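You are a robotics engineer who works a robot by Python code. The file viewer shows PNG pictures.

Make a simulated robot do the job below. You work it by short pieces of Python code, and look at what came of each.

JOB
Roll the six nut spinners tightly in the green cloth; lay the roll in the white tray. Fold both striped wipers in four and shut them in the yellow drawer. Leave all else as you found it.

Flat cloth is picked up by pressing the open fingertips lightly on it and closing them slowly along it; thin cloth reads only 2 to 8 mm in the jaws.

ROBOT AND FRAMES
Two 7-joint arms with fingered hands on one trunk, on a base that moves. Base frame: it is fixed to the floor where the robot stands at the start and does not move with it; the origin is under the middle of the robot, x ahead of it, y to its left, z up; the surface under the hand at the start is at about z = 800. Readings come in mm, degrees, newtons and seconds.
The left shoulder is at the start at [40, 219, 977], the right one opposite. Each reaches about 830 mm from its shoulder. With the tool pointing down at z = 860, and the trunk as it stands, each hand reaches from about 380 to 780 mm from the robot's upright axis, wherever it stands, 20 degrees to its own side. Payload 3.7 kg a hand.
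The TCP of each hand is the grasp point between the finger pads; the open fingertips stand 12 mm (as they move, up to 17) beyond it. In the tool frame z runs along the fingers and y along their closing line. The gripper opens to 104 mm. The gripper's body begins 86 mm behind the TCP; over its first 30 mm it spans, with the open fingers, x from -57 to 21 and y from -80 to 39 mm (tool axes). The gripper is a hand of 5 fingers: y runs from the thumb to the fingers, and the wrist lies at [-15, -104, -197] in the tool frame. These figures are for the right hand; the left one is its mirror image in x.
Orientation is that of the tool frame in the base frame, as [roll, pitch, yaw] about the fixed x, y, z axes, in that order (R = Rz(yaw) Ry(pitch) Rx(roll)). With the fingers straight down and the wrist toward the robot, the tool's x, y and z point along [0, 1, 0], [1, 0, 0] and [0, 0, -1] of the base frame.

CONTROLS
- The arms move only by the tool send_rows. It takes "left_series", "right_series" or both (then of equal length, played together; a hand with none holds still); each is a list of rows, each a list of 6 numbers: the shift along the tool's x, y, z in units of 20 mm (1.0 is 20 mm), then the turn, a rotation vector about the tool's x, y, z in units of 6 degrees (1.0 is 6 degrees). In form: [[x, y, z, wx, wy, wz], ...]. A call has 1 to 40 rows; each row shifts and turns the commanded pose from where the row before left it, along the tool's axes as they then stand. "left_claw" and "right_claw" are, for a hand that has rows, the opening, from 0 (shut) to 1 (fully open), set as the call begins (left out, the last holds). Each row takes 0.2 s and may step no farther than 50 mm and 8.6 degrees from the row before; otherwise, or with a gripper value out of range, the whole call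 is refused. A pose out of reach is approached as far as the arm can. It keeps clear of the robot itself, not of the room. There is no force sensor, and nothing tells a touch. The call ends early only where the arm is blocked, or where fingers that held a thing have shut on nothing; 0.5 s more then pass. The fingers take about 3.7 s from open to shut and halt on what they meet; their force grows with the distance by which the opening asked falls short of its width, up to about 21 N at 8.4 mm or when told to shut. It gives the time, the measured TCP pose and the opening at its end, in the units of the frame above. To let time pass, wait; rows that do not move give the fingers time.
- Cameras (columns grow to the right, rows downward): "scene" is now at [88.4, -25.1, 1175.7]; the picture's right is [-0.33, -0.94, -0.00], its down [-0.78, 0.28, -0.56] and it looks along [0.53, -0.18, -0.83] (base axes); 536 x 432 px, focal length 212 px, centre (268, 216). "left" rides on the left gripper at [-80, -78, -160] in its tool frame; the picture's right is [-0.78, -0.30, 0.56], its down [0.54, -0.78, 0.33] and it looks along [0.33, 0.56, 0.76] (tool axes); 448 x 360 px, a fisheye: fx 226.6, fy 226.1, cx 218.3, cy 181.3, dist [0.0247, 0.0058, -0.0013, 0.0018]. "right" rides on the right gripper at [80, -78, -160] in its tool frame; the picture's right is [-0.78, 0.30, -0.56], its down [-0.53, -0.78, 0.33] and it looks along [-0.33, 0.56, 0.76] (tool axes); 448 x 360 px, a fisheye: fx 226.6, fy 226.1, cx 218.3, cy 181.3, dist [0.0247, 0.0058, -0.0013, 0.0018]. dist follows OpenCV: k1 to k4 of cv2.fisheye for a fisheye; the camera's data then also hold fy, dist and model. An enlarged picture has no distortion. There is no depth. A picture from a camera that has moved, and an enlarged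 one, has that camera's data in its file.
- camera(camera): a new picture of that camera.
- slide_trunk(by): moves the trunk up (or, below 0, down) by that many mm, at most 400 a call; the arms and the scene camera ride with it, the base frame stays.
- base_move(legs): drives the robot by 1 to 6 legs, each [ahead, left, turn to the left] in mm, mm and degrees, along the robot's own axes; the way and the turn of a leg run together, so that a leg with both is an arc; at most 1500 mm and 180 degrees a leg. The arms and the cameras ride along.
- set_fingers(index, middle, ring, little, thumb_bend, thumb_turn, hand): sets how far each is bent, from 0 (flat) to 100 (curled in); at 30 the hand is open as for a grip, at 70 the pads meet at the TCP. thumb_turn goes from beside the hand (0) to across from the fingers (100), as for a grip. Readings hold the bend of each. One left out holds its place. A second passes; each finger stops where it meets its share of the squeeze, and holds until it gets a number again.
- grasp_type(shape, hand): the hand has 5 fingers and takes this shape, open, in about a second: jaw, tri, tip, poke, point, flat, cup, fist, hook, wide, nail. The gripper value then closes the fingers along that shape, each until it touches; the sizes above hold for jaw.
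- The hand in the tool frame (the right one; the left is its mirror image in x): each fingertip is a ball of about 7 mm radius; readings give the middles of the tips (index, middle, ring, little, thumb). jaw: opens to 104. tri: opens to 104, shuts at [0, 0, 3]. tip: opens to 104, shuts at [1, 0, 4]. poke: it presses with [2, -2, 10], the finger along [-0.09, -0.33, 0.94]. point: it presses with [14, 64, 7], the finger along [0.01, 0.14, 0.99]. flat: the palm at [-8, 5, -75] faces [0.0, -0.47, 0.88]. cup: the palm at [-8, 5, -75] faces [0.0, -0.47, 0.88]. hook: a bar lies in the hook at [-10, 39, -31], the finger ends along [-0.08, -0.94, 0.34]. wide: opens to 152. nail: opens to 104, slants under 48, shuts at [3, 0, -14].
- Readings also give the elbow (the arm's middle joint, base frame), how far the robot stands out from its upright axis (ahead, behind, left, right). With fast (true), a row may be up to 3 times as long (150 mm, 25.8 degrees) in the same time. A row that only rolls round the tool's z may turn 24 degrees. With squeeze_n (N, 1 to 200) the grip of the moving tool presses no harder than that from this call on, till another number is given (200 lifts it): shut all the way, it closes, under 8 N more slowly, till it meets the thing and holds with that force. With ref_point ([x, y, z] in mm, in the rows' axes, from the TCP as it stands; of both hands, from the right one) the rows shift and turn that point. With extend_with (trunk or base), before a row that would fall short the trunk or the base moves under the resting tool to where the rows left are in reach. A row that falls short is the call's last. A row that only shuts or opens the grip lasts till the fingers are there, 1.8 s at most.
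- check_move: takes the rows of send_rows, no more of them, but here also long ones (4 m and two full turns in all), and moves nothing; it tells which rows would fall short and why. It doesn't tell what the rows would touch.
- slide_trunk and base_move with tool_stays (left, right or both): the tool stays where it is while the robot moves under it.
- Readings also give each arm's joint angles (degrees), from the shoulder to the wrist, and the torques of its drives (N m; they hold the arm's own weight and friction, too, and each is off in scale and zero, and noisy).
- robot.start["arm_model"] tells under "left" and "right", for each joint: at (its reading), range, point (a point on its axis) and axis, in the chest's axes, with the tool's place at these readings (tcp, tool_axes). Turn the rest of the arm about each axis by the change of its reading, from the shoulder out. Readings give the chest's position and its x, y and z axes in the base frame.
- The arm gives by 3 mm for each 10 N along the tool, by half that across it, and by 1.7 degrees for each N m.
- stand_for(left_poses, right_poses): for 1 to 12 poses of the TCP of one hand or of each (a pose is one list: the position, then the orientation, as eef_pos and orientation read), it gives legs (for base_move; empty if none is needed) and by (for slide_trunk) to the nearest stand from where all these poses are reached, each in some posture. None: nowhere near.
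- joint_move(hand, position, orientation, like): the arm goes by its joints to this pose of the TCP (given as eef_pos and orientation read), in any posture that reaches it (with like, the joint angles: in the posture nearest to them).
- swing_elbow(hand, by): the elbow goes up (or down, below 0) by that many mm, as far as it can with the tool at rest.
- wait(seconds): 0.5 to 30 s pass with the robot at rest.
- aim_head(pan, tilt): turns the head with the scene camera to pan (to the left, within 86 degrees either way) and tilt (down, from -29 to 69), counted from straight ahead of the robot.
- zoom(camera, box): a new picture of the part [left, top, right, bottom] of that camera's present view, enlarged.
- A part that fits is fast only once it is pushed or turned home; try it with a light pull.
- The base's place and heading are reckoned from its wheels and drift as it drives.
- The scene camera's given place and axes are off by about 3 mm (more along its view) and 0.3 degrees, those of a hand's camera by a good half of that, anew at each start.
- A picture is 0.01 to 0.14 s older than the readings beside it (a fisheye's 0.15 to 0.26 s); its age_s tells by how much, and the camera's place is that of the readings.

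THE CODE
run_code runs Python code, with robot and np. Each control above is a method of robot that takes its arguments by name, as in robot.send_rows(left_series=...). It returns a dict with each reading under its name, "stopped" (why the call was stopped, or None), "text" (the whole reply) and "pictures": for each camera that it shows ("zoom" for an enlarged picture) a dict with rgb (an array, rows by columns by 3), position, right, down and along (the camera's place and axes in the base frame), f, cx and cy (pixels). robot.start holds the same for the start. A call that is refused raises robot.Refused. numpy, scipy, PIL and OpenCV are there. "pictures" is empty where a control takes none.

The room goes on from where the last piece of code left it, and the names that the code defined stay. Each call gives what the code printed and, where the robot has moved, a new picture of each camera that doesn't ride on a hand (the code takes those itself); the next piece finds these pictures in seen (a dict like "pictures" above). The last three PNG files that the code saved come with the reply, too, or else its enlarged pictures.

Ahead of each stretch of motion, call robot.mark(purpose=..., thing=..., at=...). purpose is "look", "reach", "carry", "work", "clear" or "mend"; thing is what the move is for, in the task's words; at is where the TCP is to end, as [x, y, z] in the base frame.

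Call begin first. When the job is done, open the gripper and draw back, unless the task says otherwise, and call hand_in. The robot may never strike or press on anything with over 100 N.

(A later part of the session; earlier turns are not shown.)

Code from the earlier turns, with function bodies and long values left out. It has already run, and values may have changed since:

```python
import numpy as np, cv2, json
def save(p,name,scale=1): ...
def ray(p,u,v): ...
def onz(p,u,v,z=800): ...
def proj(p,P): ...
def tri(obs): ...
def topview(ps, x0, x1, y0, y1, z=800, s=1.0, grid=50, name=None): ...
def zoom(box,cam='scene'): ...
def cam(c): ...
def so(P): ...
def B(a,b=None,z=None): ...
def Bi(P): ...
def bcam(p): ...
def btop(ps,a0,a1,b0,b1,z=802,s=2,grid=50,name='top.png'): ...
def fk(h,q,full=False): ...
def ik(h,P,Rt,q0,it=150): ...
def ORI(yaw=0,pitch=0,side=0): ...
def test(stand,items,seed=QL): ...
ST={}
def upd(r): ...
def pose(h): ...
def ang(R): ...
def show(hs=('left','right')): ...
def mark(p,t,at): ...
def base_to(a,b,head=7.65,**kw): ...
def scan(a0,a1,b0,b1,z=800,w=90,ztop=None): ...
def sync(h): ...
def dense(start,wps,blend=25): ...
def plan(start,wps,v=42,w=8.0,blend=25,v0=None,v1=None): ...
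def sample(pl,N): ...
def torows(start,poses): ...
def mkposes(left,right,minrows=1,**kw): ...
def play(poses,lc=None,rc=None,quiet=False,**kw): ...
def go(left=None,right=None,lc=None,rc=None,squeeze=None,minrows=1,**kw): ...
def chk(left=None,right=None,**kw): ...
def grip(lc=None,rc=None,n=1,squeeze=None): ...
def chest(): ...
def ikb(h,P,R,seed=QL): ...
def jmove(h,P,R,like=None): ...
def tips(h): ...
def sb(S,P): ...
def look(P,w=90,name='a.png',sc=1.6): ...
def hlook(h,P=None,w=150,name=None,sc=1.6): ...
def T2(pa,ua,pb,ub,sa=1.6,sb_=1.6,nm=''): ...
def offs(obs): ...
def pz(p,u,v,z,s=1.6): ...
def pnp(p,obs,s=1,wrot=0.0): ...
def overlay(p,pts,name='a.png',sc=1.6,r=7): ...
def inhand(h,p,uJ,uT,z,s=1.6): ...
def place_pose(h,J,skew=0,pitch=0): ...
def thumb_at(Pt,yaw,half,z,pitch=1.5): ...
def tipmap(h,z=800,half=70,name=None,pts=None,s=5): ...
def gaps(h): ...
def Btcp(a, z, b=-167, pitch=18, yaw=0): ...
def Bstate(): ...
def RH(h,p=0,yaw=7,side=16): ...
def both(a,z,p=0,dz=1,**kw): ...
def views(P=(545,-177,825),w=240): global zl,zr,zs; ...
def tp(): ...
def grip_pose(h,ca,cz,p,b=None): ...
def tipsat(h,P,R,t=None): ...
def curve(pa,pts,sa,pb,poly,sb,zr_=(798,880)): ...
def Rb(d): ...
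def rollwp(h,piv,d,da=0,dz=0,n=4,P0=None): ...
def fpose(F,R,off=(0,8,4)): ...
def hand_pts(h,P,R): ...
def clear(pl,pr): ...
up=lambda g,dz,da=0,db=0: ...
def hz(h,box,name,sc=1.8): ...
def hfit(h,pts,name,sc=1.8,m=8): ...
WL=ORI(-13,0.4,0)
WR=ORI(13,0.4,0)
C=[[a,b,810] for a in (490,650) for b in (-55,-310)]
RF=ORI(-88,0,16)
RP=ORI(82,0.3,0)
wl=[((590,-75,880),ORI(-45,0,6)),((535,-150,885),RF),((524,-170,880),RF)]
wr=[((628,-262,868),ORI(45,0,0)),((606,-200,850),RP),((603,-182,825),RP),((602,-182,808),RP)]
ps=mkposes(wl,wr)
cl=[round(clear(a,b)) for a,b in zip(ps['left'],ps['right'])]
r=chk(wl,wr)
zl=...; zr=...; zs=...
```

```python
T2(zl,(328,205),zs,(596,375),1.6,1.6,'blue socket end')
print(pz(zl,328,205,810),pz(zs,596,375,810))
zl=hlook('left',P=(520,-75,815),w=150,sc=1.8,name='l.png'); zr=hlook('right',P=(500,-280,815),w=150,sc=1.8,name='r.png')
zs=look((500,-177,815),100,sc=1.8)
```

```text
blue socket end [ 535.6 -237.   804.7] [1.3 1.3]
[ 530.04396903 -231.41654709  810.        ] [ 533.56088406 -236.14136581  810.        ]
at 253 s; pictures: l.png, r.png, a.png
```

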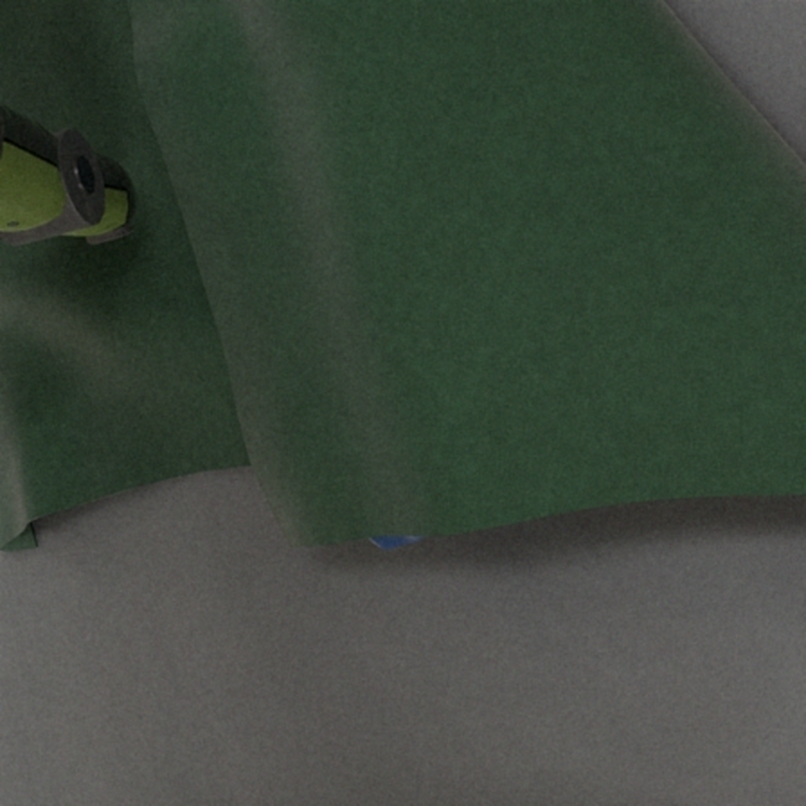

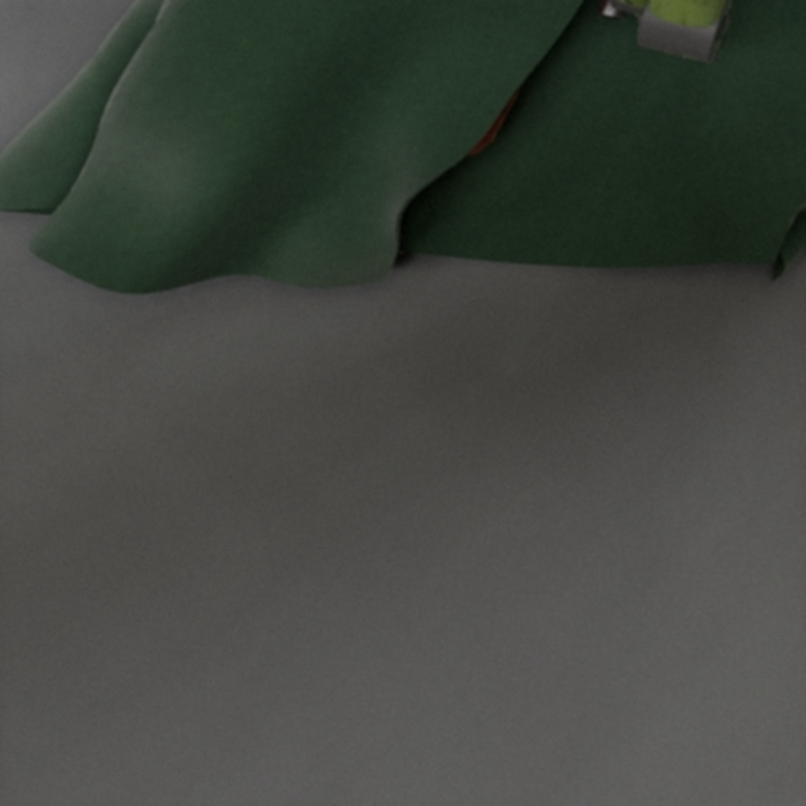

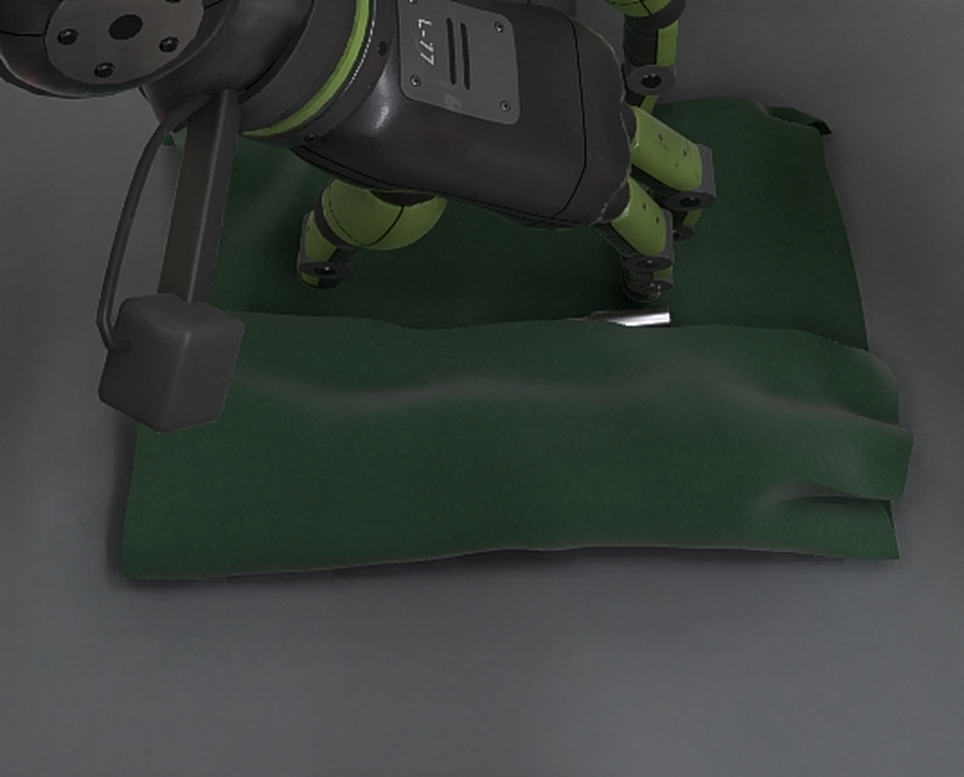

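```python
for nm,u,v,z in [('blue butt',395,545,812),('flap corner',300,545,806),('flap corner',300,545,816),('flap edge',240,420,812),('flap edge',170,170,812),('lower edge',250,465,803),('lower edge',100,495,803),('flap side',600,503,826),('ridge',370,430,826),('ridge',325,220,826)]: print('L',nm,np.round(pz(zl,u,v,z,1.8)))
for nm,u,v,z in [('flap corner',395,268,806),('edge',405,205,818),('edge',470,155,822),('red butt',480,150,814),('side',310,287,818),('side',130,292,828),('side',30,248,822),('lower',410,255,803),('lower',600,266,803)]: print('R',nm,np.round(pz(zr,u,v,z,1.8)))
T2(zr,(30,248),zs,(903,497),1.8,1.8,'right side a'); T2(zr,(130,292),zs,(913,435),1.8,1.8,'right side b');
```

```text
L blue butt [516. -64. 812.]
L flap corner [537. -63. 806.]
L flap corner [529. -66. 816.]
L flap edge [535. -82. 812.]
L flap edge [ 530. -121.  812.]
L lower edge [543. -74. 803.]
L lower edge [583. -73. 803.]
L flap side [479. -70. 826.]
L ridge [503. -80. 826.]
L ridge [ 495. -105.  826.]
R flap corner [ 522. -289.  806.]
R edge [ 518. -275.  818.]
R edge [ 524. -264.  822.]
R red butt [ 525. -264.  814.]
R side [ 512. -290.  818.]
R side [ 494. -289.  828.]
R side [ 478. -285.  822.]
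R lower [ 523. -287.  803.]
R lower [ 564. -287.  803.]
right side a [ 470.3 -295.3  806.7] [5.9 5.9]
right side b [ 487.9 -299.6  812.6] [6.5 6.5]
at 253 s; pictures: none, as the robot has not moved
```

```python
SL=ORI(-86,-1.5,0); SR=ORI(2,0,0)
wl=[((550,-170,862),RF),((525,-105,868),ORI(-86,0,4)),((517,-97,845),SL)]
wr=[((630,-186,845),RP),((585,-275,880),ORI(45,0,0)),((520,-283,850),SR),((514,-283,835),SR)]
ps=mkposes(wl,wr); cl=[round(clear(a,b)) for a,b in zip(ps['left'],ps['right'])]; print(cl)
r=chk(wl,wr)
print(ikb('left',(378,-97,818),ORI(-80,0,-8),np.array(ST['left_joint angles'])),ikb('right',(378,-283,818),ORI(2,-10,0),np.array([52,46,-80,120,13,-59,82])))
if 'every row' in r['text'] and min(cl)>-3:
    mark('reach','green cloth',(517,-97,845))
    go(wl,wr,lc=40,rc=36)
    for h in ('left','right'): print(np.round(tips(h)[[0,1,4]],1).tolist())
    zl=hlook('left',P=(517,-97,825),w=130,sc=1.6); zr=hlook('right',P=(510,-275,818),w=130,sc=1.6); zs=look((510,-177,815),110)
```

```text
[23, 15, 26, 24, 30, 41, 56, 71, 71, 70, 68, 68]
12 rows: every row is in reach
left fingertips at the last pose, as now bent (base frame): [[529.0, -78.0, 840.0], [546.0, -75.0, 840.0], [550.0, -16.0, 900.0], [561.0, -13.0, 907.0], [516.0, 24.0, 843.0]]
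right fingertips at the last pose, as now bent (base frame): [[586.0, -197.0, 833.0], [590.0, -215.0, 833.0], [546.0, -238.0, 894.0], [547.0, -249.0, 900.0], [508.0, -219.0, 834.0]]
(array([ 56.50643619,  45.94392592, -78.63372887, 120.35621061,
        77.18041606, -54.54540956,  -9.56454804]), np.float64(2.0151608153562474e-13), np.float64(23.643789391366838)) (array([ 59.56465028,  49.12274665, -87.98387637, 138.97165474,
        34.052668  , -89.58936635,  87.00406487]), np.float64(2.4713214170775877e-13), np.float64(5.02834525982388))
left 12 rows -> [519.3 -96.5 844.6] [-86.1  -1.2  -0.1] err [ 2.3  0.5 -0.4] 0.3 open 38.2
right 12 rows -> [ 515.4 -283.4  837.8] [1.5 0.2 0. ] err [ 1.4 -0.4  2.8] 0.5 open 33.9
[[513.1, -123.6, 840.3], [530.3, -122.7, 839.6], [517.6, -68.5, 842.1]]
[[540.2, -274.3, 833.8], [540.8, -292.0, 833.8], [489.8, -283.4, 834.9]]
at 256 s; pictures: scene, l.png, r.png, a.png
```

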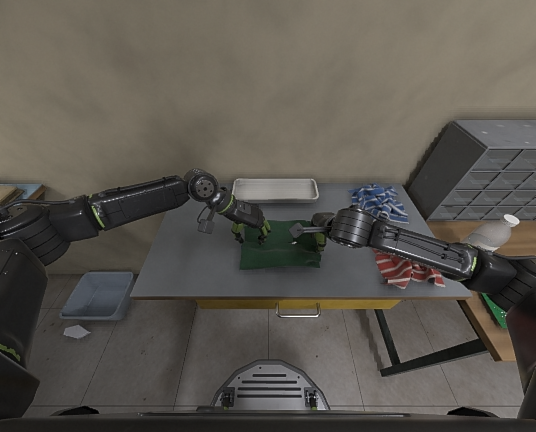

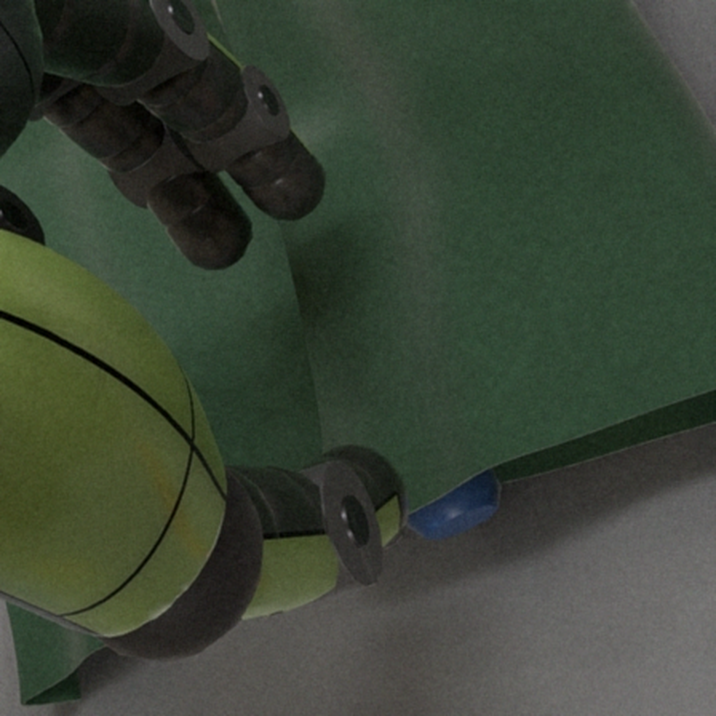

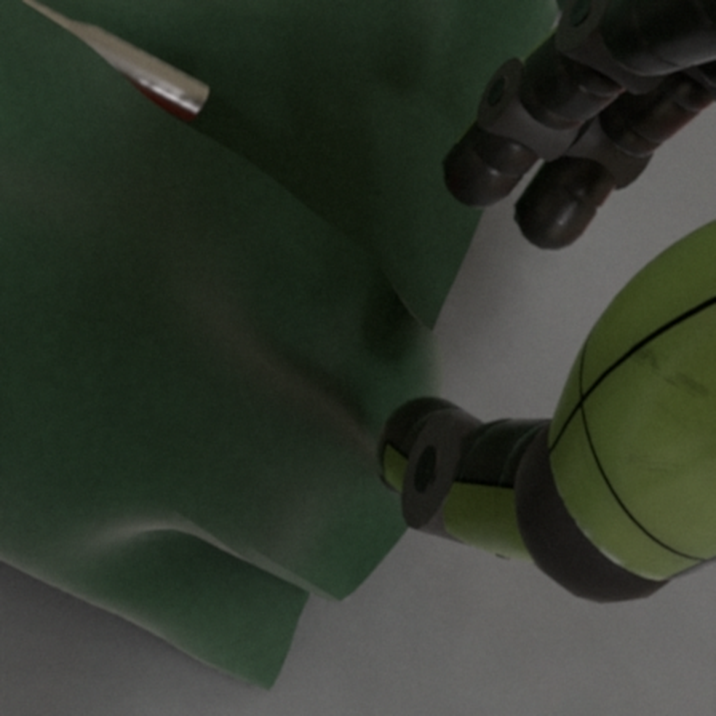

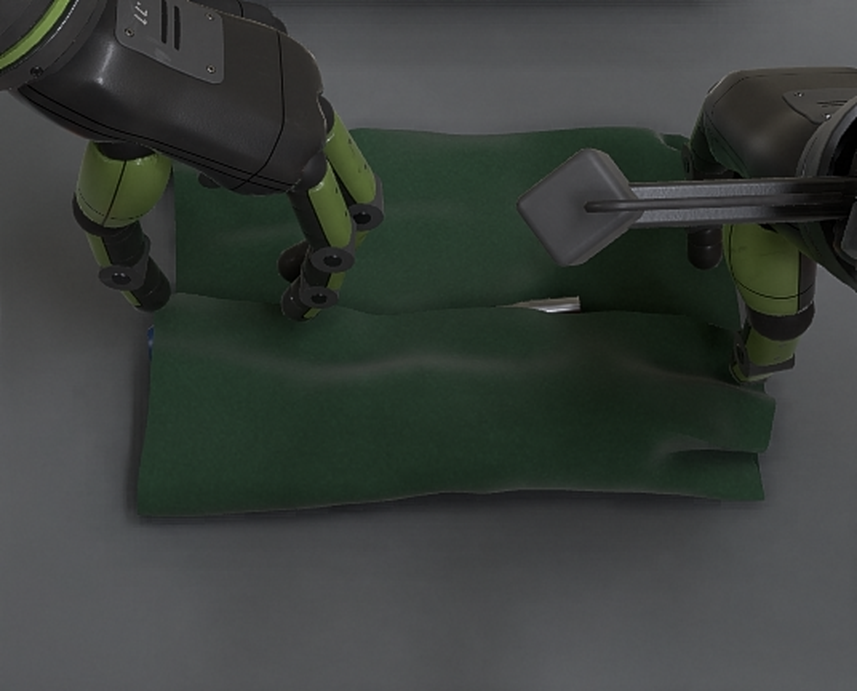

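```python
mark('work','green cloth',(514,-104,832))
go([((514,-104,838),SL),((514,-104,831.5),SL)],[((513,-281,826),SR),((513,-281,816.5),SR)],v=10,minrows=3)
print(np.round(tips('left')[[0,1,4]],1).tolist())
go([((514,-102,831.5),SL)],[((503,-281,816.5),SR)],lc=0,rc=0,squeeze=16,minrows=8)
print(gaps('left'),gaps('right'))
zl=hlook('left',w=120); zr=hlook('right',w=120); zs=look((510,-177,815),110)
```

```text
left 3 rows -> [ 516.2 -103.9  831.3] [-86.1  -1.2  -0.1] err [ 2.2  0.1 -0.2] 0.3 open 38.2
right 3 rows -> [ 514.3 -281.5  818.9] [1.6 0.1 0. ] err [ 1.3 -0.5  2.4] 0.4 open 33.9
[[510.0, -131.0, 827.0], [527.2, -130.1, 826.3], [514.5, -75.9, 828.8]]
left 8 rows -> [ 516.2 -102.3  831. ] [-86.1  -1.2  -0.1] err [ 2.2 -0.3 -0.5] 0.3 open 0.0
right 8 rows -> [ 505.1 -281.3  819. ] [1.6 0.2 0. ] err [ 2.1 -0.3  2.5] 0.4 open 0.0
(array([12.3, 13.3]), [[-8.7, 3.0, 4.1], [9.3, 4.5, 3.8], [0.3, -5.3, 3.2]]) (array([11.6, 12.3]), [[9.4, 0.1, 3.3], [-8.8, 3.6, 5.6], [-0.7, -5.5, 4.0]])
at 259 s; pictures: scene, l.png, r.png, a.png
```

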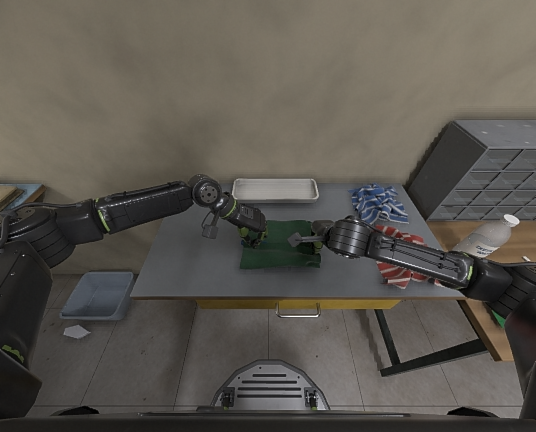

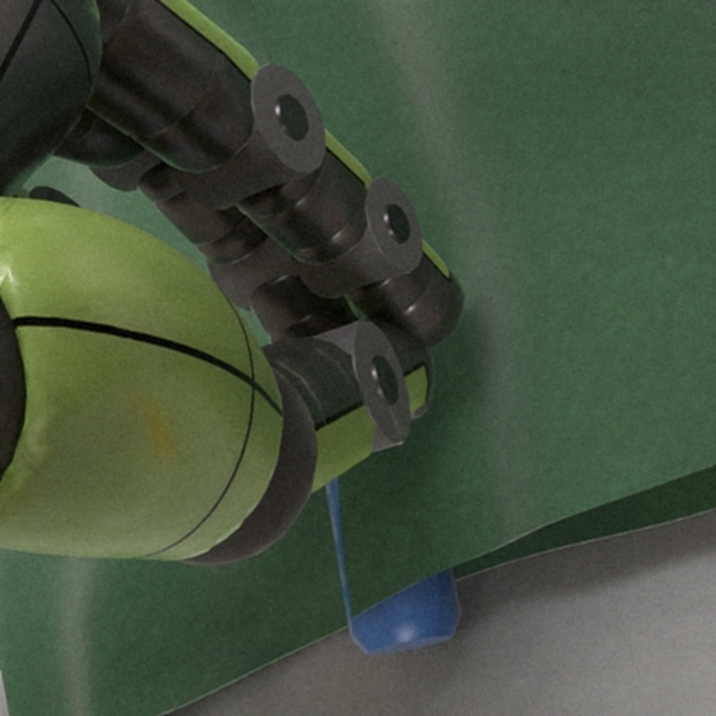

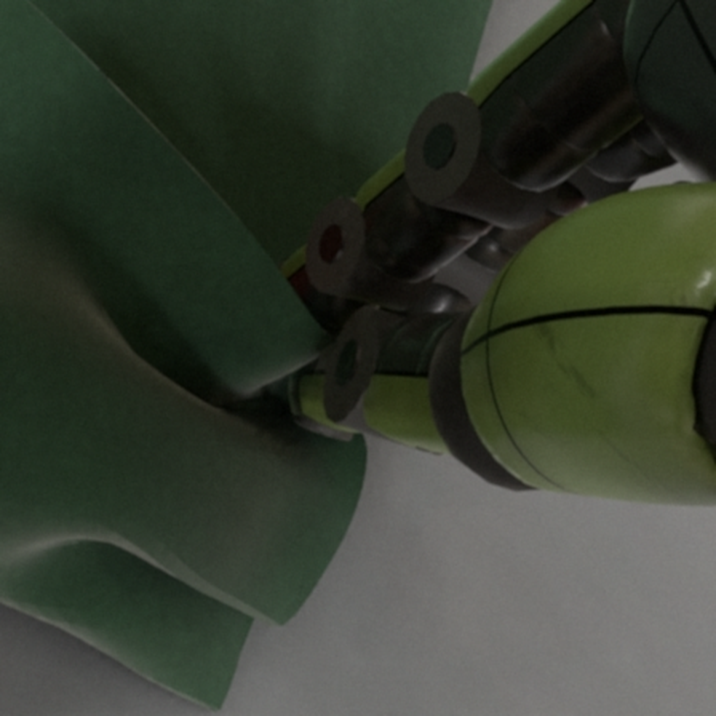

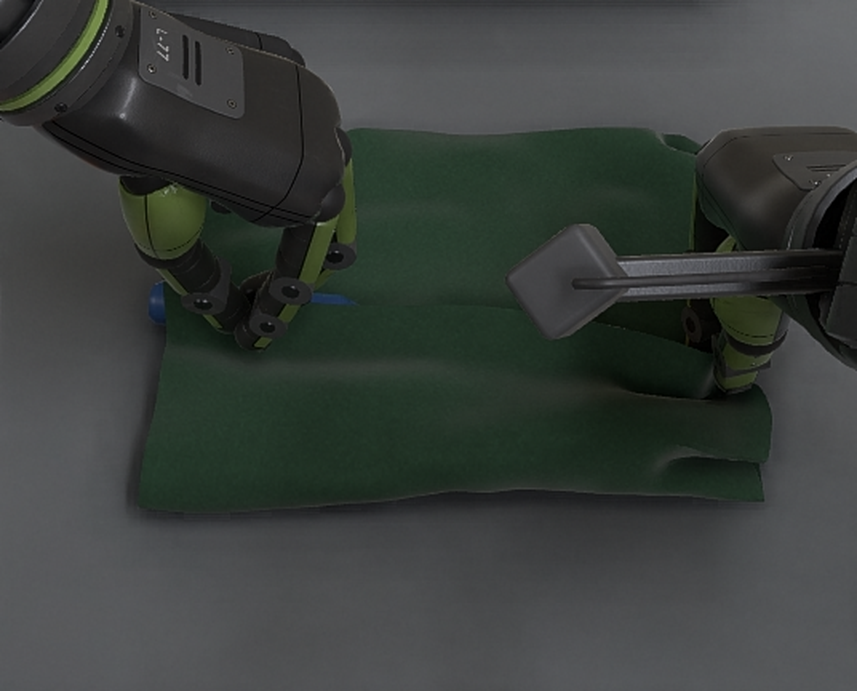

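```python
mark('work','green cloth',(462,-283,872))
wl=[((514,-100,850),SL),((515,-92,872),ORI(-40,0,-4)),((505,-92,872),ORI(-12,0,-6))]
wr=[((497,-282,842),SR),((468,-283,872),SR)]
ps=mkposes(wl,wr); cl=[round(clear(a,b)) for a,b in zip(ps['left'],ps['right'])]; print(cl)
if min(cl)>-3:
    go(wl,wr,lc=50)
    print(gaps('right'))
    zl=hlook('left',P=(495,-130,825),w=200); zr=hlook('right',P=(490,-200,830),w=220); zs=look((510,-177,815),110)
```

```text
[73, 81, 90, 85, 74, 63, 51, 39, 29, 21]
left 10 rows -> [506.  -91.8 872. ] [-11.9   0.4  -6.3] err [1.  0.2 0. ] 0.5 open 49.5
right 10 rows -> [ 470.  -283.1  874.8] [ 1.7  0.1 -0.1] err [ 2.  -0.1  2.8] 0.4 open 0.0
(array([10.4,  9. ]), [[5.0, 6.8, 4.8], [-7.8, -1.9, 3.0], [1.1, -2.8, 3.5]])
at 262 s; pictures: scene, l.png, r.png, a.png
```

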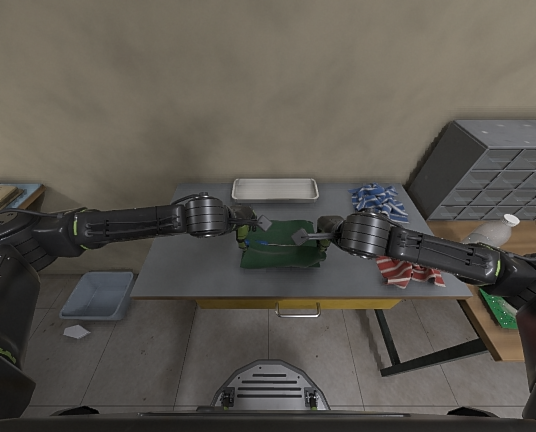

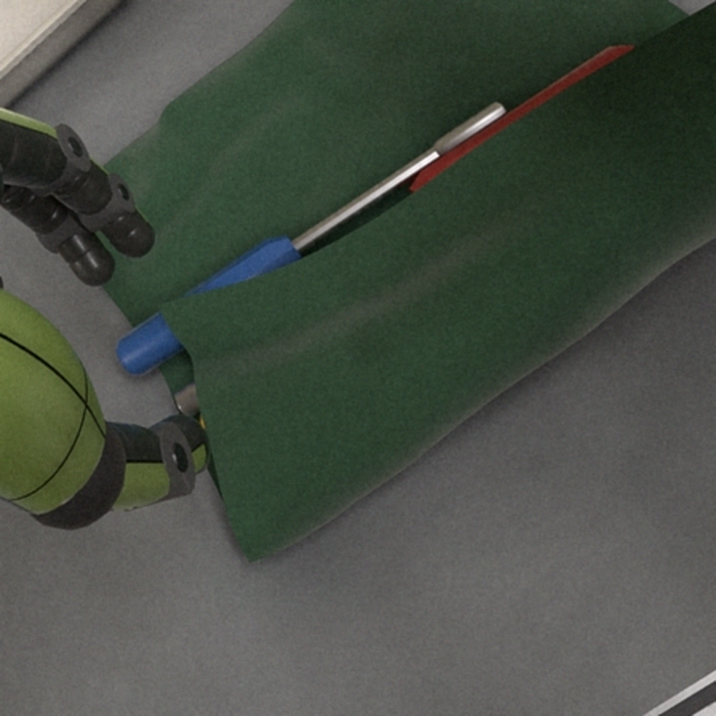

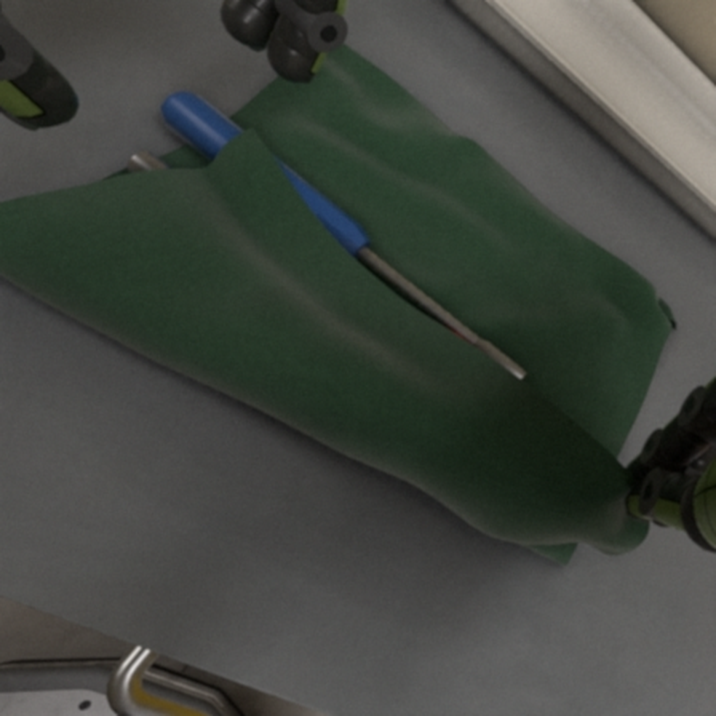

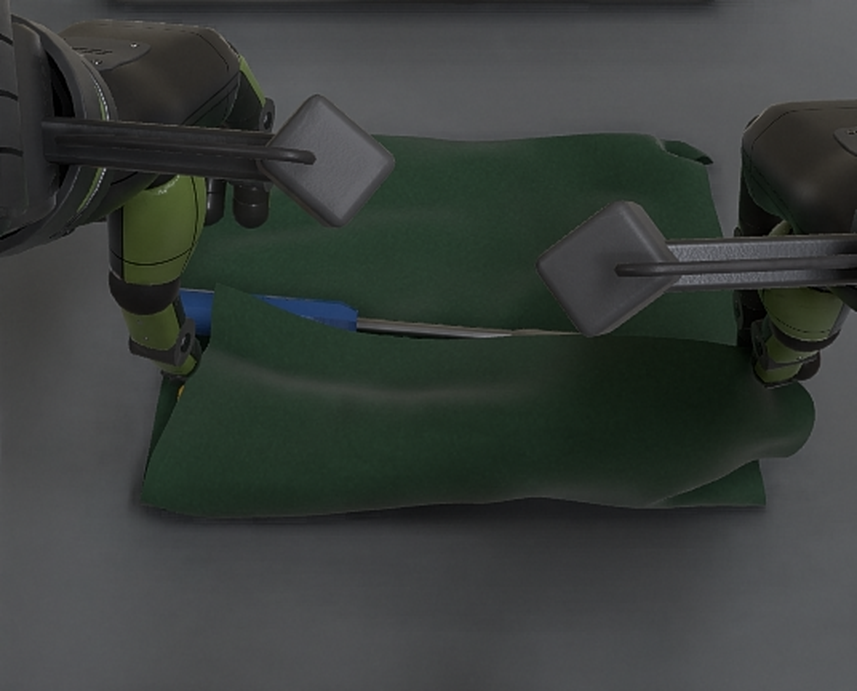

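```python
T2(zl,(160,307),zr,(243,130),nm='corner'); T2(zr,(243,130),zs,(216,285),nm='corner'); T2(zl,(160,307),zs,(216,285),nm='corner')
T2(zl,(125,358),zr,(172,103),nm='blue butt'); T2(zl,(502,110),zr,(522,375),nm='socket'); print(pz(zl,125,358,812),pz(zl,180,403,808),pz(zl,203,423,815))
for z in (824,830,836): print(z,[np.round(pz(zl,u,v,z)).tolist() for u,v in [(230,281),(300,259),(360,226),(410,192)]])
for z in (824,830,836): print(z,[np.round(pz(zl,u,v,z)).tolist() for u,v in [(215,365),(300,335),(400,285)]])
```

```text
corner [522.4 -97.  843.1] [2. 2.]
corner [525.3 -93.4 837.9] [1.3 1.3]
corner [535.5 -92.8 824.7] [1.1 1.1]
blue butt [520.2 -74.  834.6] [1.9 1.9]
socket [ 505.  -223.5  835.6] [0. 0.]
[533.90735656 -67.51902403 812.        ] [506.36076906 -76.08971118 808.        ] [492.48896572 -81.23624897 815.        ]
824 [[525.0, -121.0, 824.0], [514.0, -146.0, 824.0], [510.0, -168.0, 824.0], [508.0, -188.0, 824.0]]
830 [[522.0, -122.0, 830.0], [511.0, -145.0, 830.0], [507.0, -168.0, 830.0], [505.0, -187.0, 830.0]]
836 [[519.0, -122.0, 836.0], [509.0, -145.0, 836.0], [504.0, -167.0, 836.0], [503.0, -185.0, 836.0]]
824 [[503.0, -98.0, 824.0], [493.0, -128.0, 824.0], [485.0, -164.0, 824.0]]
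830 [[501.0, -100.0, 830.0], [490.0, -129.0, 830.0], [483.0, -163.0, 830.0]]
836 [[498.0, -101.0, 836.0], [488.0, -129.0, 836.0], [481.0, -162.0, 836.0]]
at 262 s; pictures: none, as the robot has not moved
```

```python
SR2=ORI(12,0,8)
wr=[((445,-281,890),ORI(7,0,4)),((418,-279,888),SR2)]
wl=[((495,-105,868),RH('left',0))]
ps=mkposes(wl,wr); cl=[round(clear(a,b)) for a,b in zip(ps['left'],ps['right'])]; print(cl)
r=chk(wl,wr,v=16)
if 'every row' in r['text']:
    go(wl,wr,v=16)
    print(gaps('right'))
    zl=hlook('left',P=(475,-140,830),w=200); zr=hlook('right',P=(480,-170,830),w=200); zs=look((490,-177,815),110)
```

```text
[52, 86]
4 rows: every row is in reach
left fingertips at the last pose, as now bent (base frame): [[538.0, -47.0, 867.0], [538.0, -30.0, 862.0], [498.0, 1.0, 915.0], [497.0, 14.0, 918.0], [473.0, -39.0, 865.0]]
right fingertips at the last pose, as now bent (base frame): [[458.0, -213.0, 886.0], [454.0, -229.0, 886.0], [461.0, -254.0, 952.0], [463.0, -267.0, 956.0], [451.0, -220.0, 887.0]]
left 4 rows -> [ 496.5 -105.1  868. ] [ -6.9   0.2 -15.7] err [ 1.5 -0.1  0. ] 0.4 open 49.5
right 4 rows -> [ 420.  -279.4  890.4] [11.6 -0.4  7.7] err [ 2.  -0.4  2.4] 0.6 open 0.0
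(array([10.4,  9. ]), [[5.0, 6.8, 4.8], [-7.8, -1.9, 3.0], [1.1, -2.8, 3.5]])
at 263 s; pictures: scene, l.png, r.png, a.png
```

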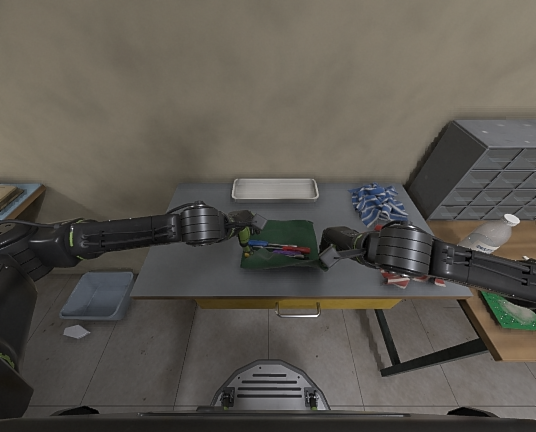

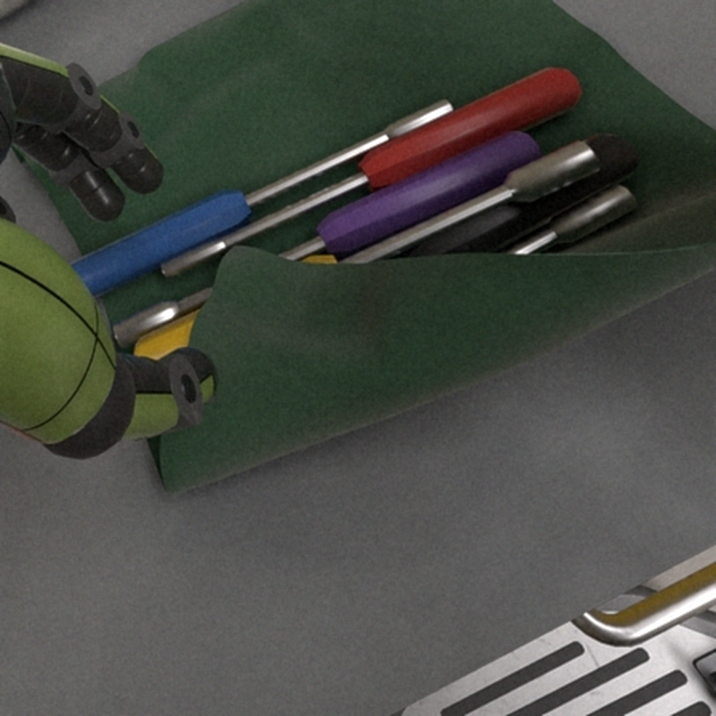

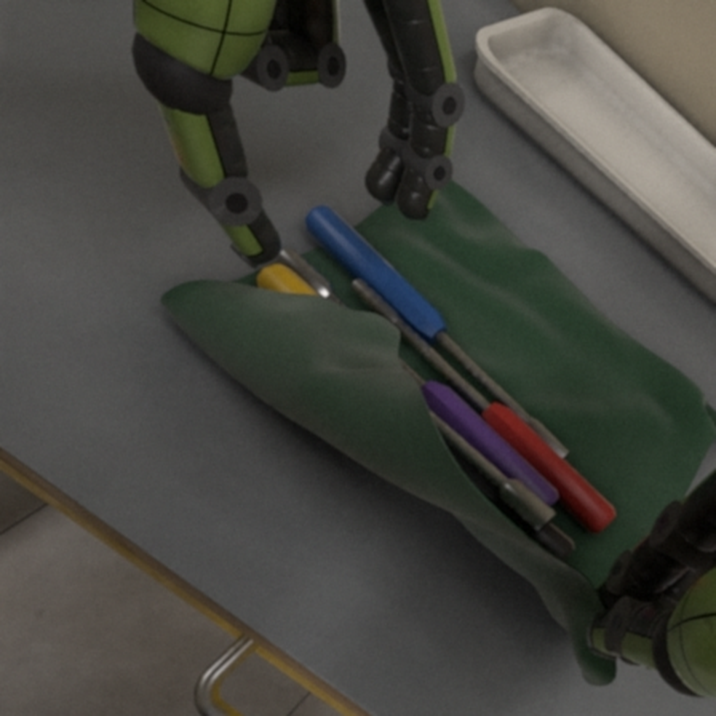

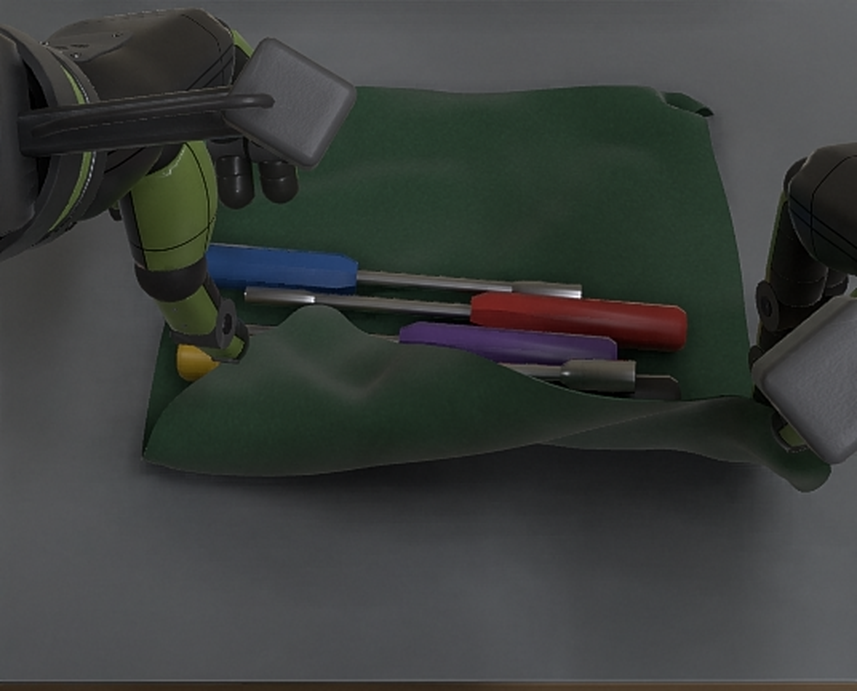

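```python
T2(zl,(238,247),zs,(322,307),nm='bump'); T2(zr,(385,322),zs,(322,307),nm='bump'); T2(zl,(238,247),zr,(385,322),nm='bump')
for z in (826,834,842): print(z,np.round(pz(zl,238,247,z)),np.round(pz(zs,322,307,z)),np.round(pz(zr,385,322,z)),'| edge',np.round(pz(zl,340,263,z)),np.round(pz(zs,430,346,z)),np.round(pz(zr,425,400,z)))
for nm,u,v in [('yellow butt',180,360),('blue inner',355,275),('blue sock',580,291),('red sock',246,295),('red butt',686,328),('purple butt',616,350),('yel sock',634,375),('black butt',680,388)]: print(nm,np.round(pz(zs,u,v,814)))
```

```text
bump [ 509.6 -134.2  815.8] [0.3 0.3]
bump [ 490.2 -134.4  842.3] [1.7 1.7]
bump [ 498.3 -132.   834.1] [4.1 4.1]
826 [ 506. -134.  826.] [ 503. -134.  826.] [ 500. -127.  826.] | edge [ 482. -161.  826.] [ 486. -175.  826.] [ 481. -165.  826.]
834 [ 502. -134.  834.] [ 498. -134.  834.] [ 494. -131.  834.] | edge [ 479. -160.  834.] [ 481. -174.  834.] [ 476. -167.  834.]
842 [ 499. -134.  842.] [ 492. -135.  842.] [ 488. -135.  842.] | edge [ 477. -159.  842.] [ 476. -174.  842.] [ 471. -170.  842.]
yellow butt [487. -80. 814.]
blue inner [ 526. -147.  814.]
blue sock [ 518. -234.  814.]
red sock [ 516. -104.  814.]
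red butt [ 501. -274.  814.]
purple butt [ 491. -246.  814.]
yel sock [ 481. -251.  814.]
black butt [ 475. -268.  814.]
at 263 s; pictures: none, as the robot has not moved
```

```python
Rs=RH('left',-16)
def ftip(a,b,z,R,half=31): return np.array([a,b,z],float)-R@np.array([0,half,3.7]),R
w0=[ftip(521,-142,850,Rs),ftip(519,-142,829,Rs)]
r=chk(w0)
mark('reach','green cloth',w0[-1][0]); go(w0,v=20)
print(np.round(tips('left')[[0,1,4]],1).tolist())
wl=[ftip(500,-141,833,Rs),ftip(482,-138,841,Rs),ftip(455,-128,839,Rs),ftip(432,-116,820,Rs),ftip(405,-98,815,Rs)]
wr=[((400,-283,868),ORI(14,-6,10)),((382,-286,822),ORI(16,-12,10))]
r=chk(wl,wr,v=12,blend=8)
if 'every row' in r['text']:
    mark('work','green cloth',wl[-1][0])
    go(wl,wr,v=12,blend=8)
    zl=hlook('left',P=(440,-140,810),w=240); zr=hlook('right',P=(440,-200,810),w=240); zs=look((480,-177,815),120)
```

```text
3 rows: every row is in reach
left fingertips at the last pose, as now bent (base frame): [[536.0, -80.0, 831.0], [535.0, -63.0, 826.0], [511.0, -29.0, 887.0], [511.0, -17.0, 889.0], [473.0, -72.0, 847.0]]
left 3 rows -> [ 491.1 -137.4  841.5] [ -7.  -15.9 -17.9] err [ 0.6 -0.2  0.6] 0.3 open 49.5
[[520.3, -150.2, 831.9], [520.7, -133.6, 826.3], [459.2, -133.9, 847.3]]
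12 rows: every row is in reach
left fingertips at the last pose, as now bent (base frame): [[418.0, -52.0, 817.0], [416.0, -35.0, 812.0], [392.0, -1.0, 872.0], [392.0, 11.0, 875.0], [354.0, -43.0, 833.0]]
right fingertips at the last pose, as now bent (base frame): [[422.0, -225.0, 819.0], [419.0, -241.0, 821.0], [441.0, -262.0, 885.0], [445.0, -274.0, 888.0], [416.0, -233.0, 822.0]]
left 12 rows -> [377.2 -93.5 826.8] [ -7.1 -15.7 -18.1] err [ 0.7 -0.3 -0.1] 0.3 open 49.5
right 12 rows -> [ 383.4 -286.4  825. ] [ 15.8 -12.   10. ] err [ 1.4 -0.4  3. ] 0.2 open 0.0
at 267 s; pictures: scene, l.png, r.png, a.png
```

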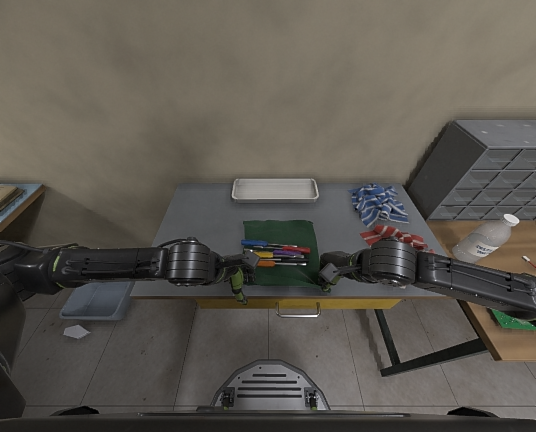

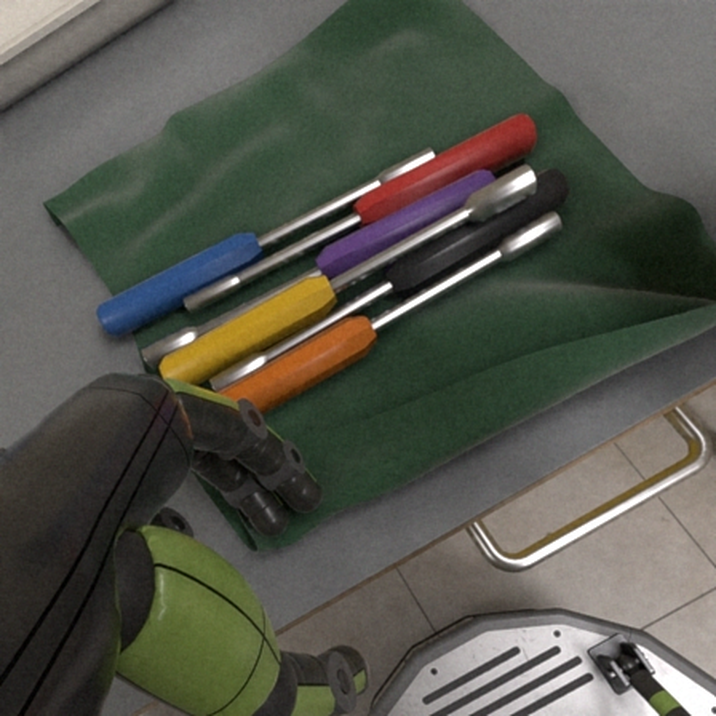

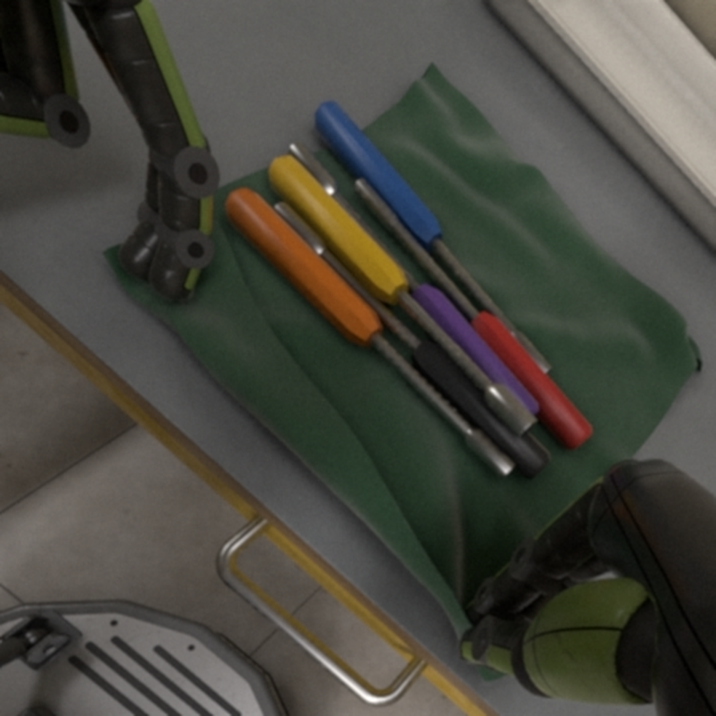

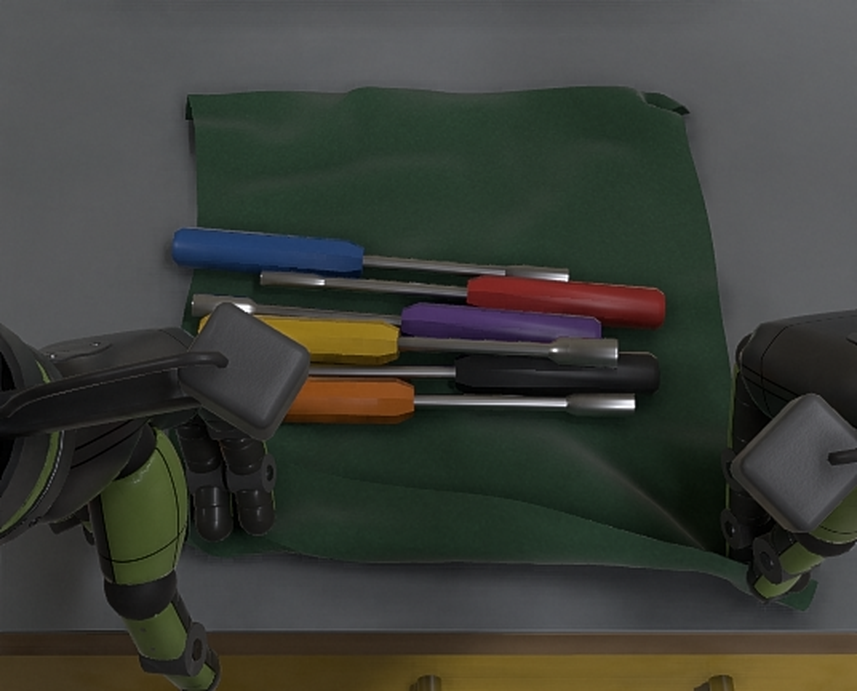

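```python
for nm,u,v,z in [('blue butt',105,318,812),('purple sock',145,355,809),('yellow butt',166,368,814),('cloth edge',140,345,803),('cloth edge',115,275,803)]: print(nm,np.round(pz(zl,u,v,z)))
mark('clear','green cloth',(395,-290,870))
grip(rc=40,n=4)
R=ORI(-86,10,0)
wl=[((385,-85,862),ORI(-15,-10,-14)),((470,-40,860),ORI(-65,8,0)),fpose((492,-52,830),R,(0,5,4)),fpose((492,-56,814),R,(0,5,4))]
wr=[((385,-288,865),ORI(14,-10,8)),((520,-285,880),ORI(12,0,0))]
r=chk(wl,wr,minrows=13)
if 'every row' in r['text']:
    mark('reach','yellow and purple nut spinners',wl[-1][0])
    go(wl,wr,lc=4,rc=44,minrows=13,squeeze=8)
    print(np.round(tips('left')[[0,1,4]],1).tolist())
    zl=hlook('left',P=(500,-90,810),w=140); zs=look((520,-177,815),120)
```

```text
blue butt [535. -67. 812.]
purple sock [507. -76. 809.]
yellow butt [492. -82. 814.]
cloth edge [518. -74. 803.]
cloth edge [562. -79. 803.]
right 4 rows -> [ 383.7 -286.5  825.3] [ 15.8 -12.   10. ] err [ 1.7 -0.5  3.3] 0.2 open 40.6
13 rows: every row is in reach
left fingertips at the last pose, as now bent (base frame): [[493.0, -18.0, 819.0], [511.0, -14.0, 819.0], [516.0, 37.0, 871.0], [527.0, 41.0, 877.0], [489.0, 47.0, 808.0]]
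right fingertips at the last pose, as now bent (base frame): [[578.0, -197.0, 878.0], [584.0, -213.0, 878.0], [557.0, -239.0, 937.0], [560.0, -250.0, 944.0], [529.0, -223.0, 879.0]]
left 13 rows -> [492.6 -50.4 816.4] [-86.2  10.2   0. ] err [ 1.  -0.  -0.7] 0.3 open 5.1
right 13 rows -> [ 522.2 -285.6  883. ] [11.6 -0.1 -0.2] err [ 2.2 -0.6  3. ] 0.4 open 43.7
[[483.9, -60.6, 814.6], [503.1, -59.2, 814.7], [492.1, -40.7, 811.0]]
at 272 s; pictures: scene, l.png, a.png
```

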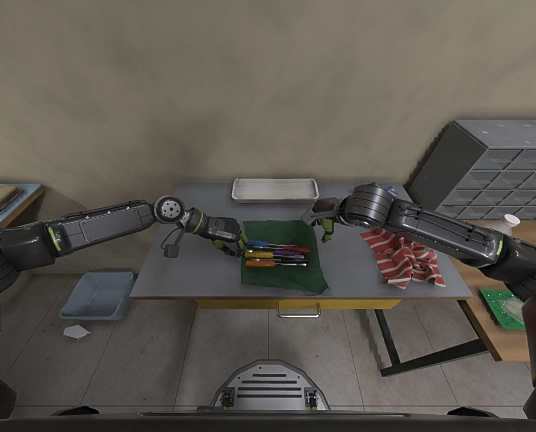

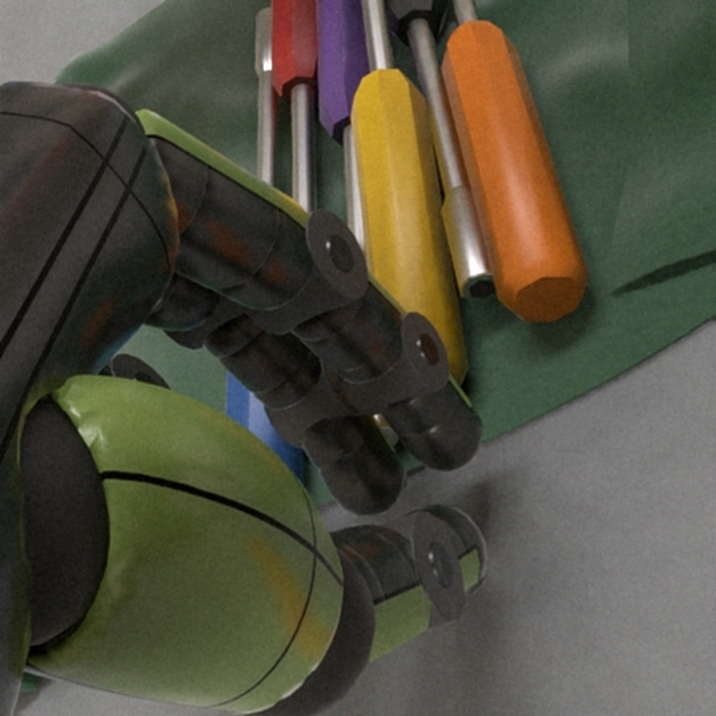

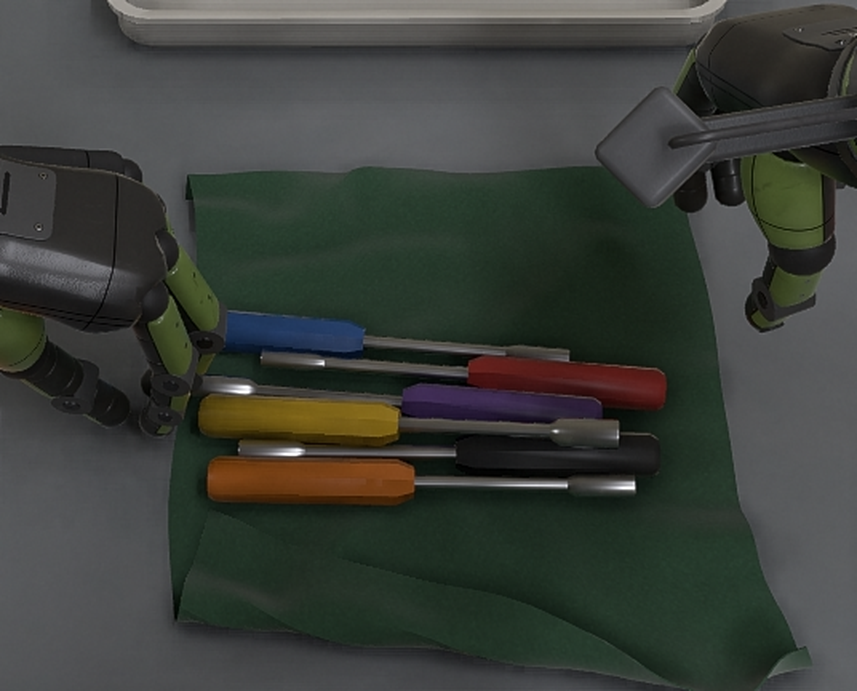

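```python
R=ORI(-88,10,0); o=(0,9,4)
mark('work','yellow and purple nut spinners',(494,-78,816))
go([fpose((495,-66,814),R,o),fpose((494,-86,814),R,o)],v=6)
mark('reach','blue nut spinner',(535,-42,816))
go([fpose((497,-56,816),R,o),fpose((533,-50,815),R,o)],v=18,blend=10)
mark('work','blue nut spinner',(531,-78,816))
go([fpose((531,-87,815),R,o)],v=7)
print(np.round(tips('left')[[0,1,4]],1).tolist())
zs=look((520,-177,815),120)
```

```text
left 5 rows -> [494.3 -76.7 815.8] [-88.1  10.2   0. ] err [ 0.6 -0.2 -0.6] 0.2 open 4.3
left 4 rows -> [533.3 -41.3 817.2] [-88.1  10.2  -0.1] err [ 0.6 -0.8 -0.2] 0.3 open 4.3
left 6 rows -> [531.8 -77.5 817.2] [-88.1  10.1   0. ] err [ 1.2 -0.  -0.2] 0.1 open 4.3
[[522.9, -87.3, 815.5], [541.1, -86.6, 814.0], [531.7, -67.8, 811.8]]
at 276 s; pictures: scene, a.png
```

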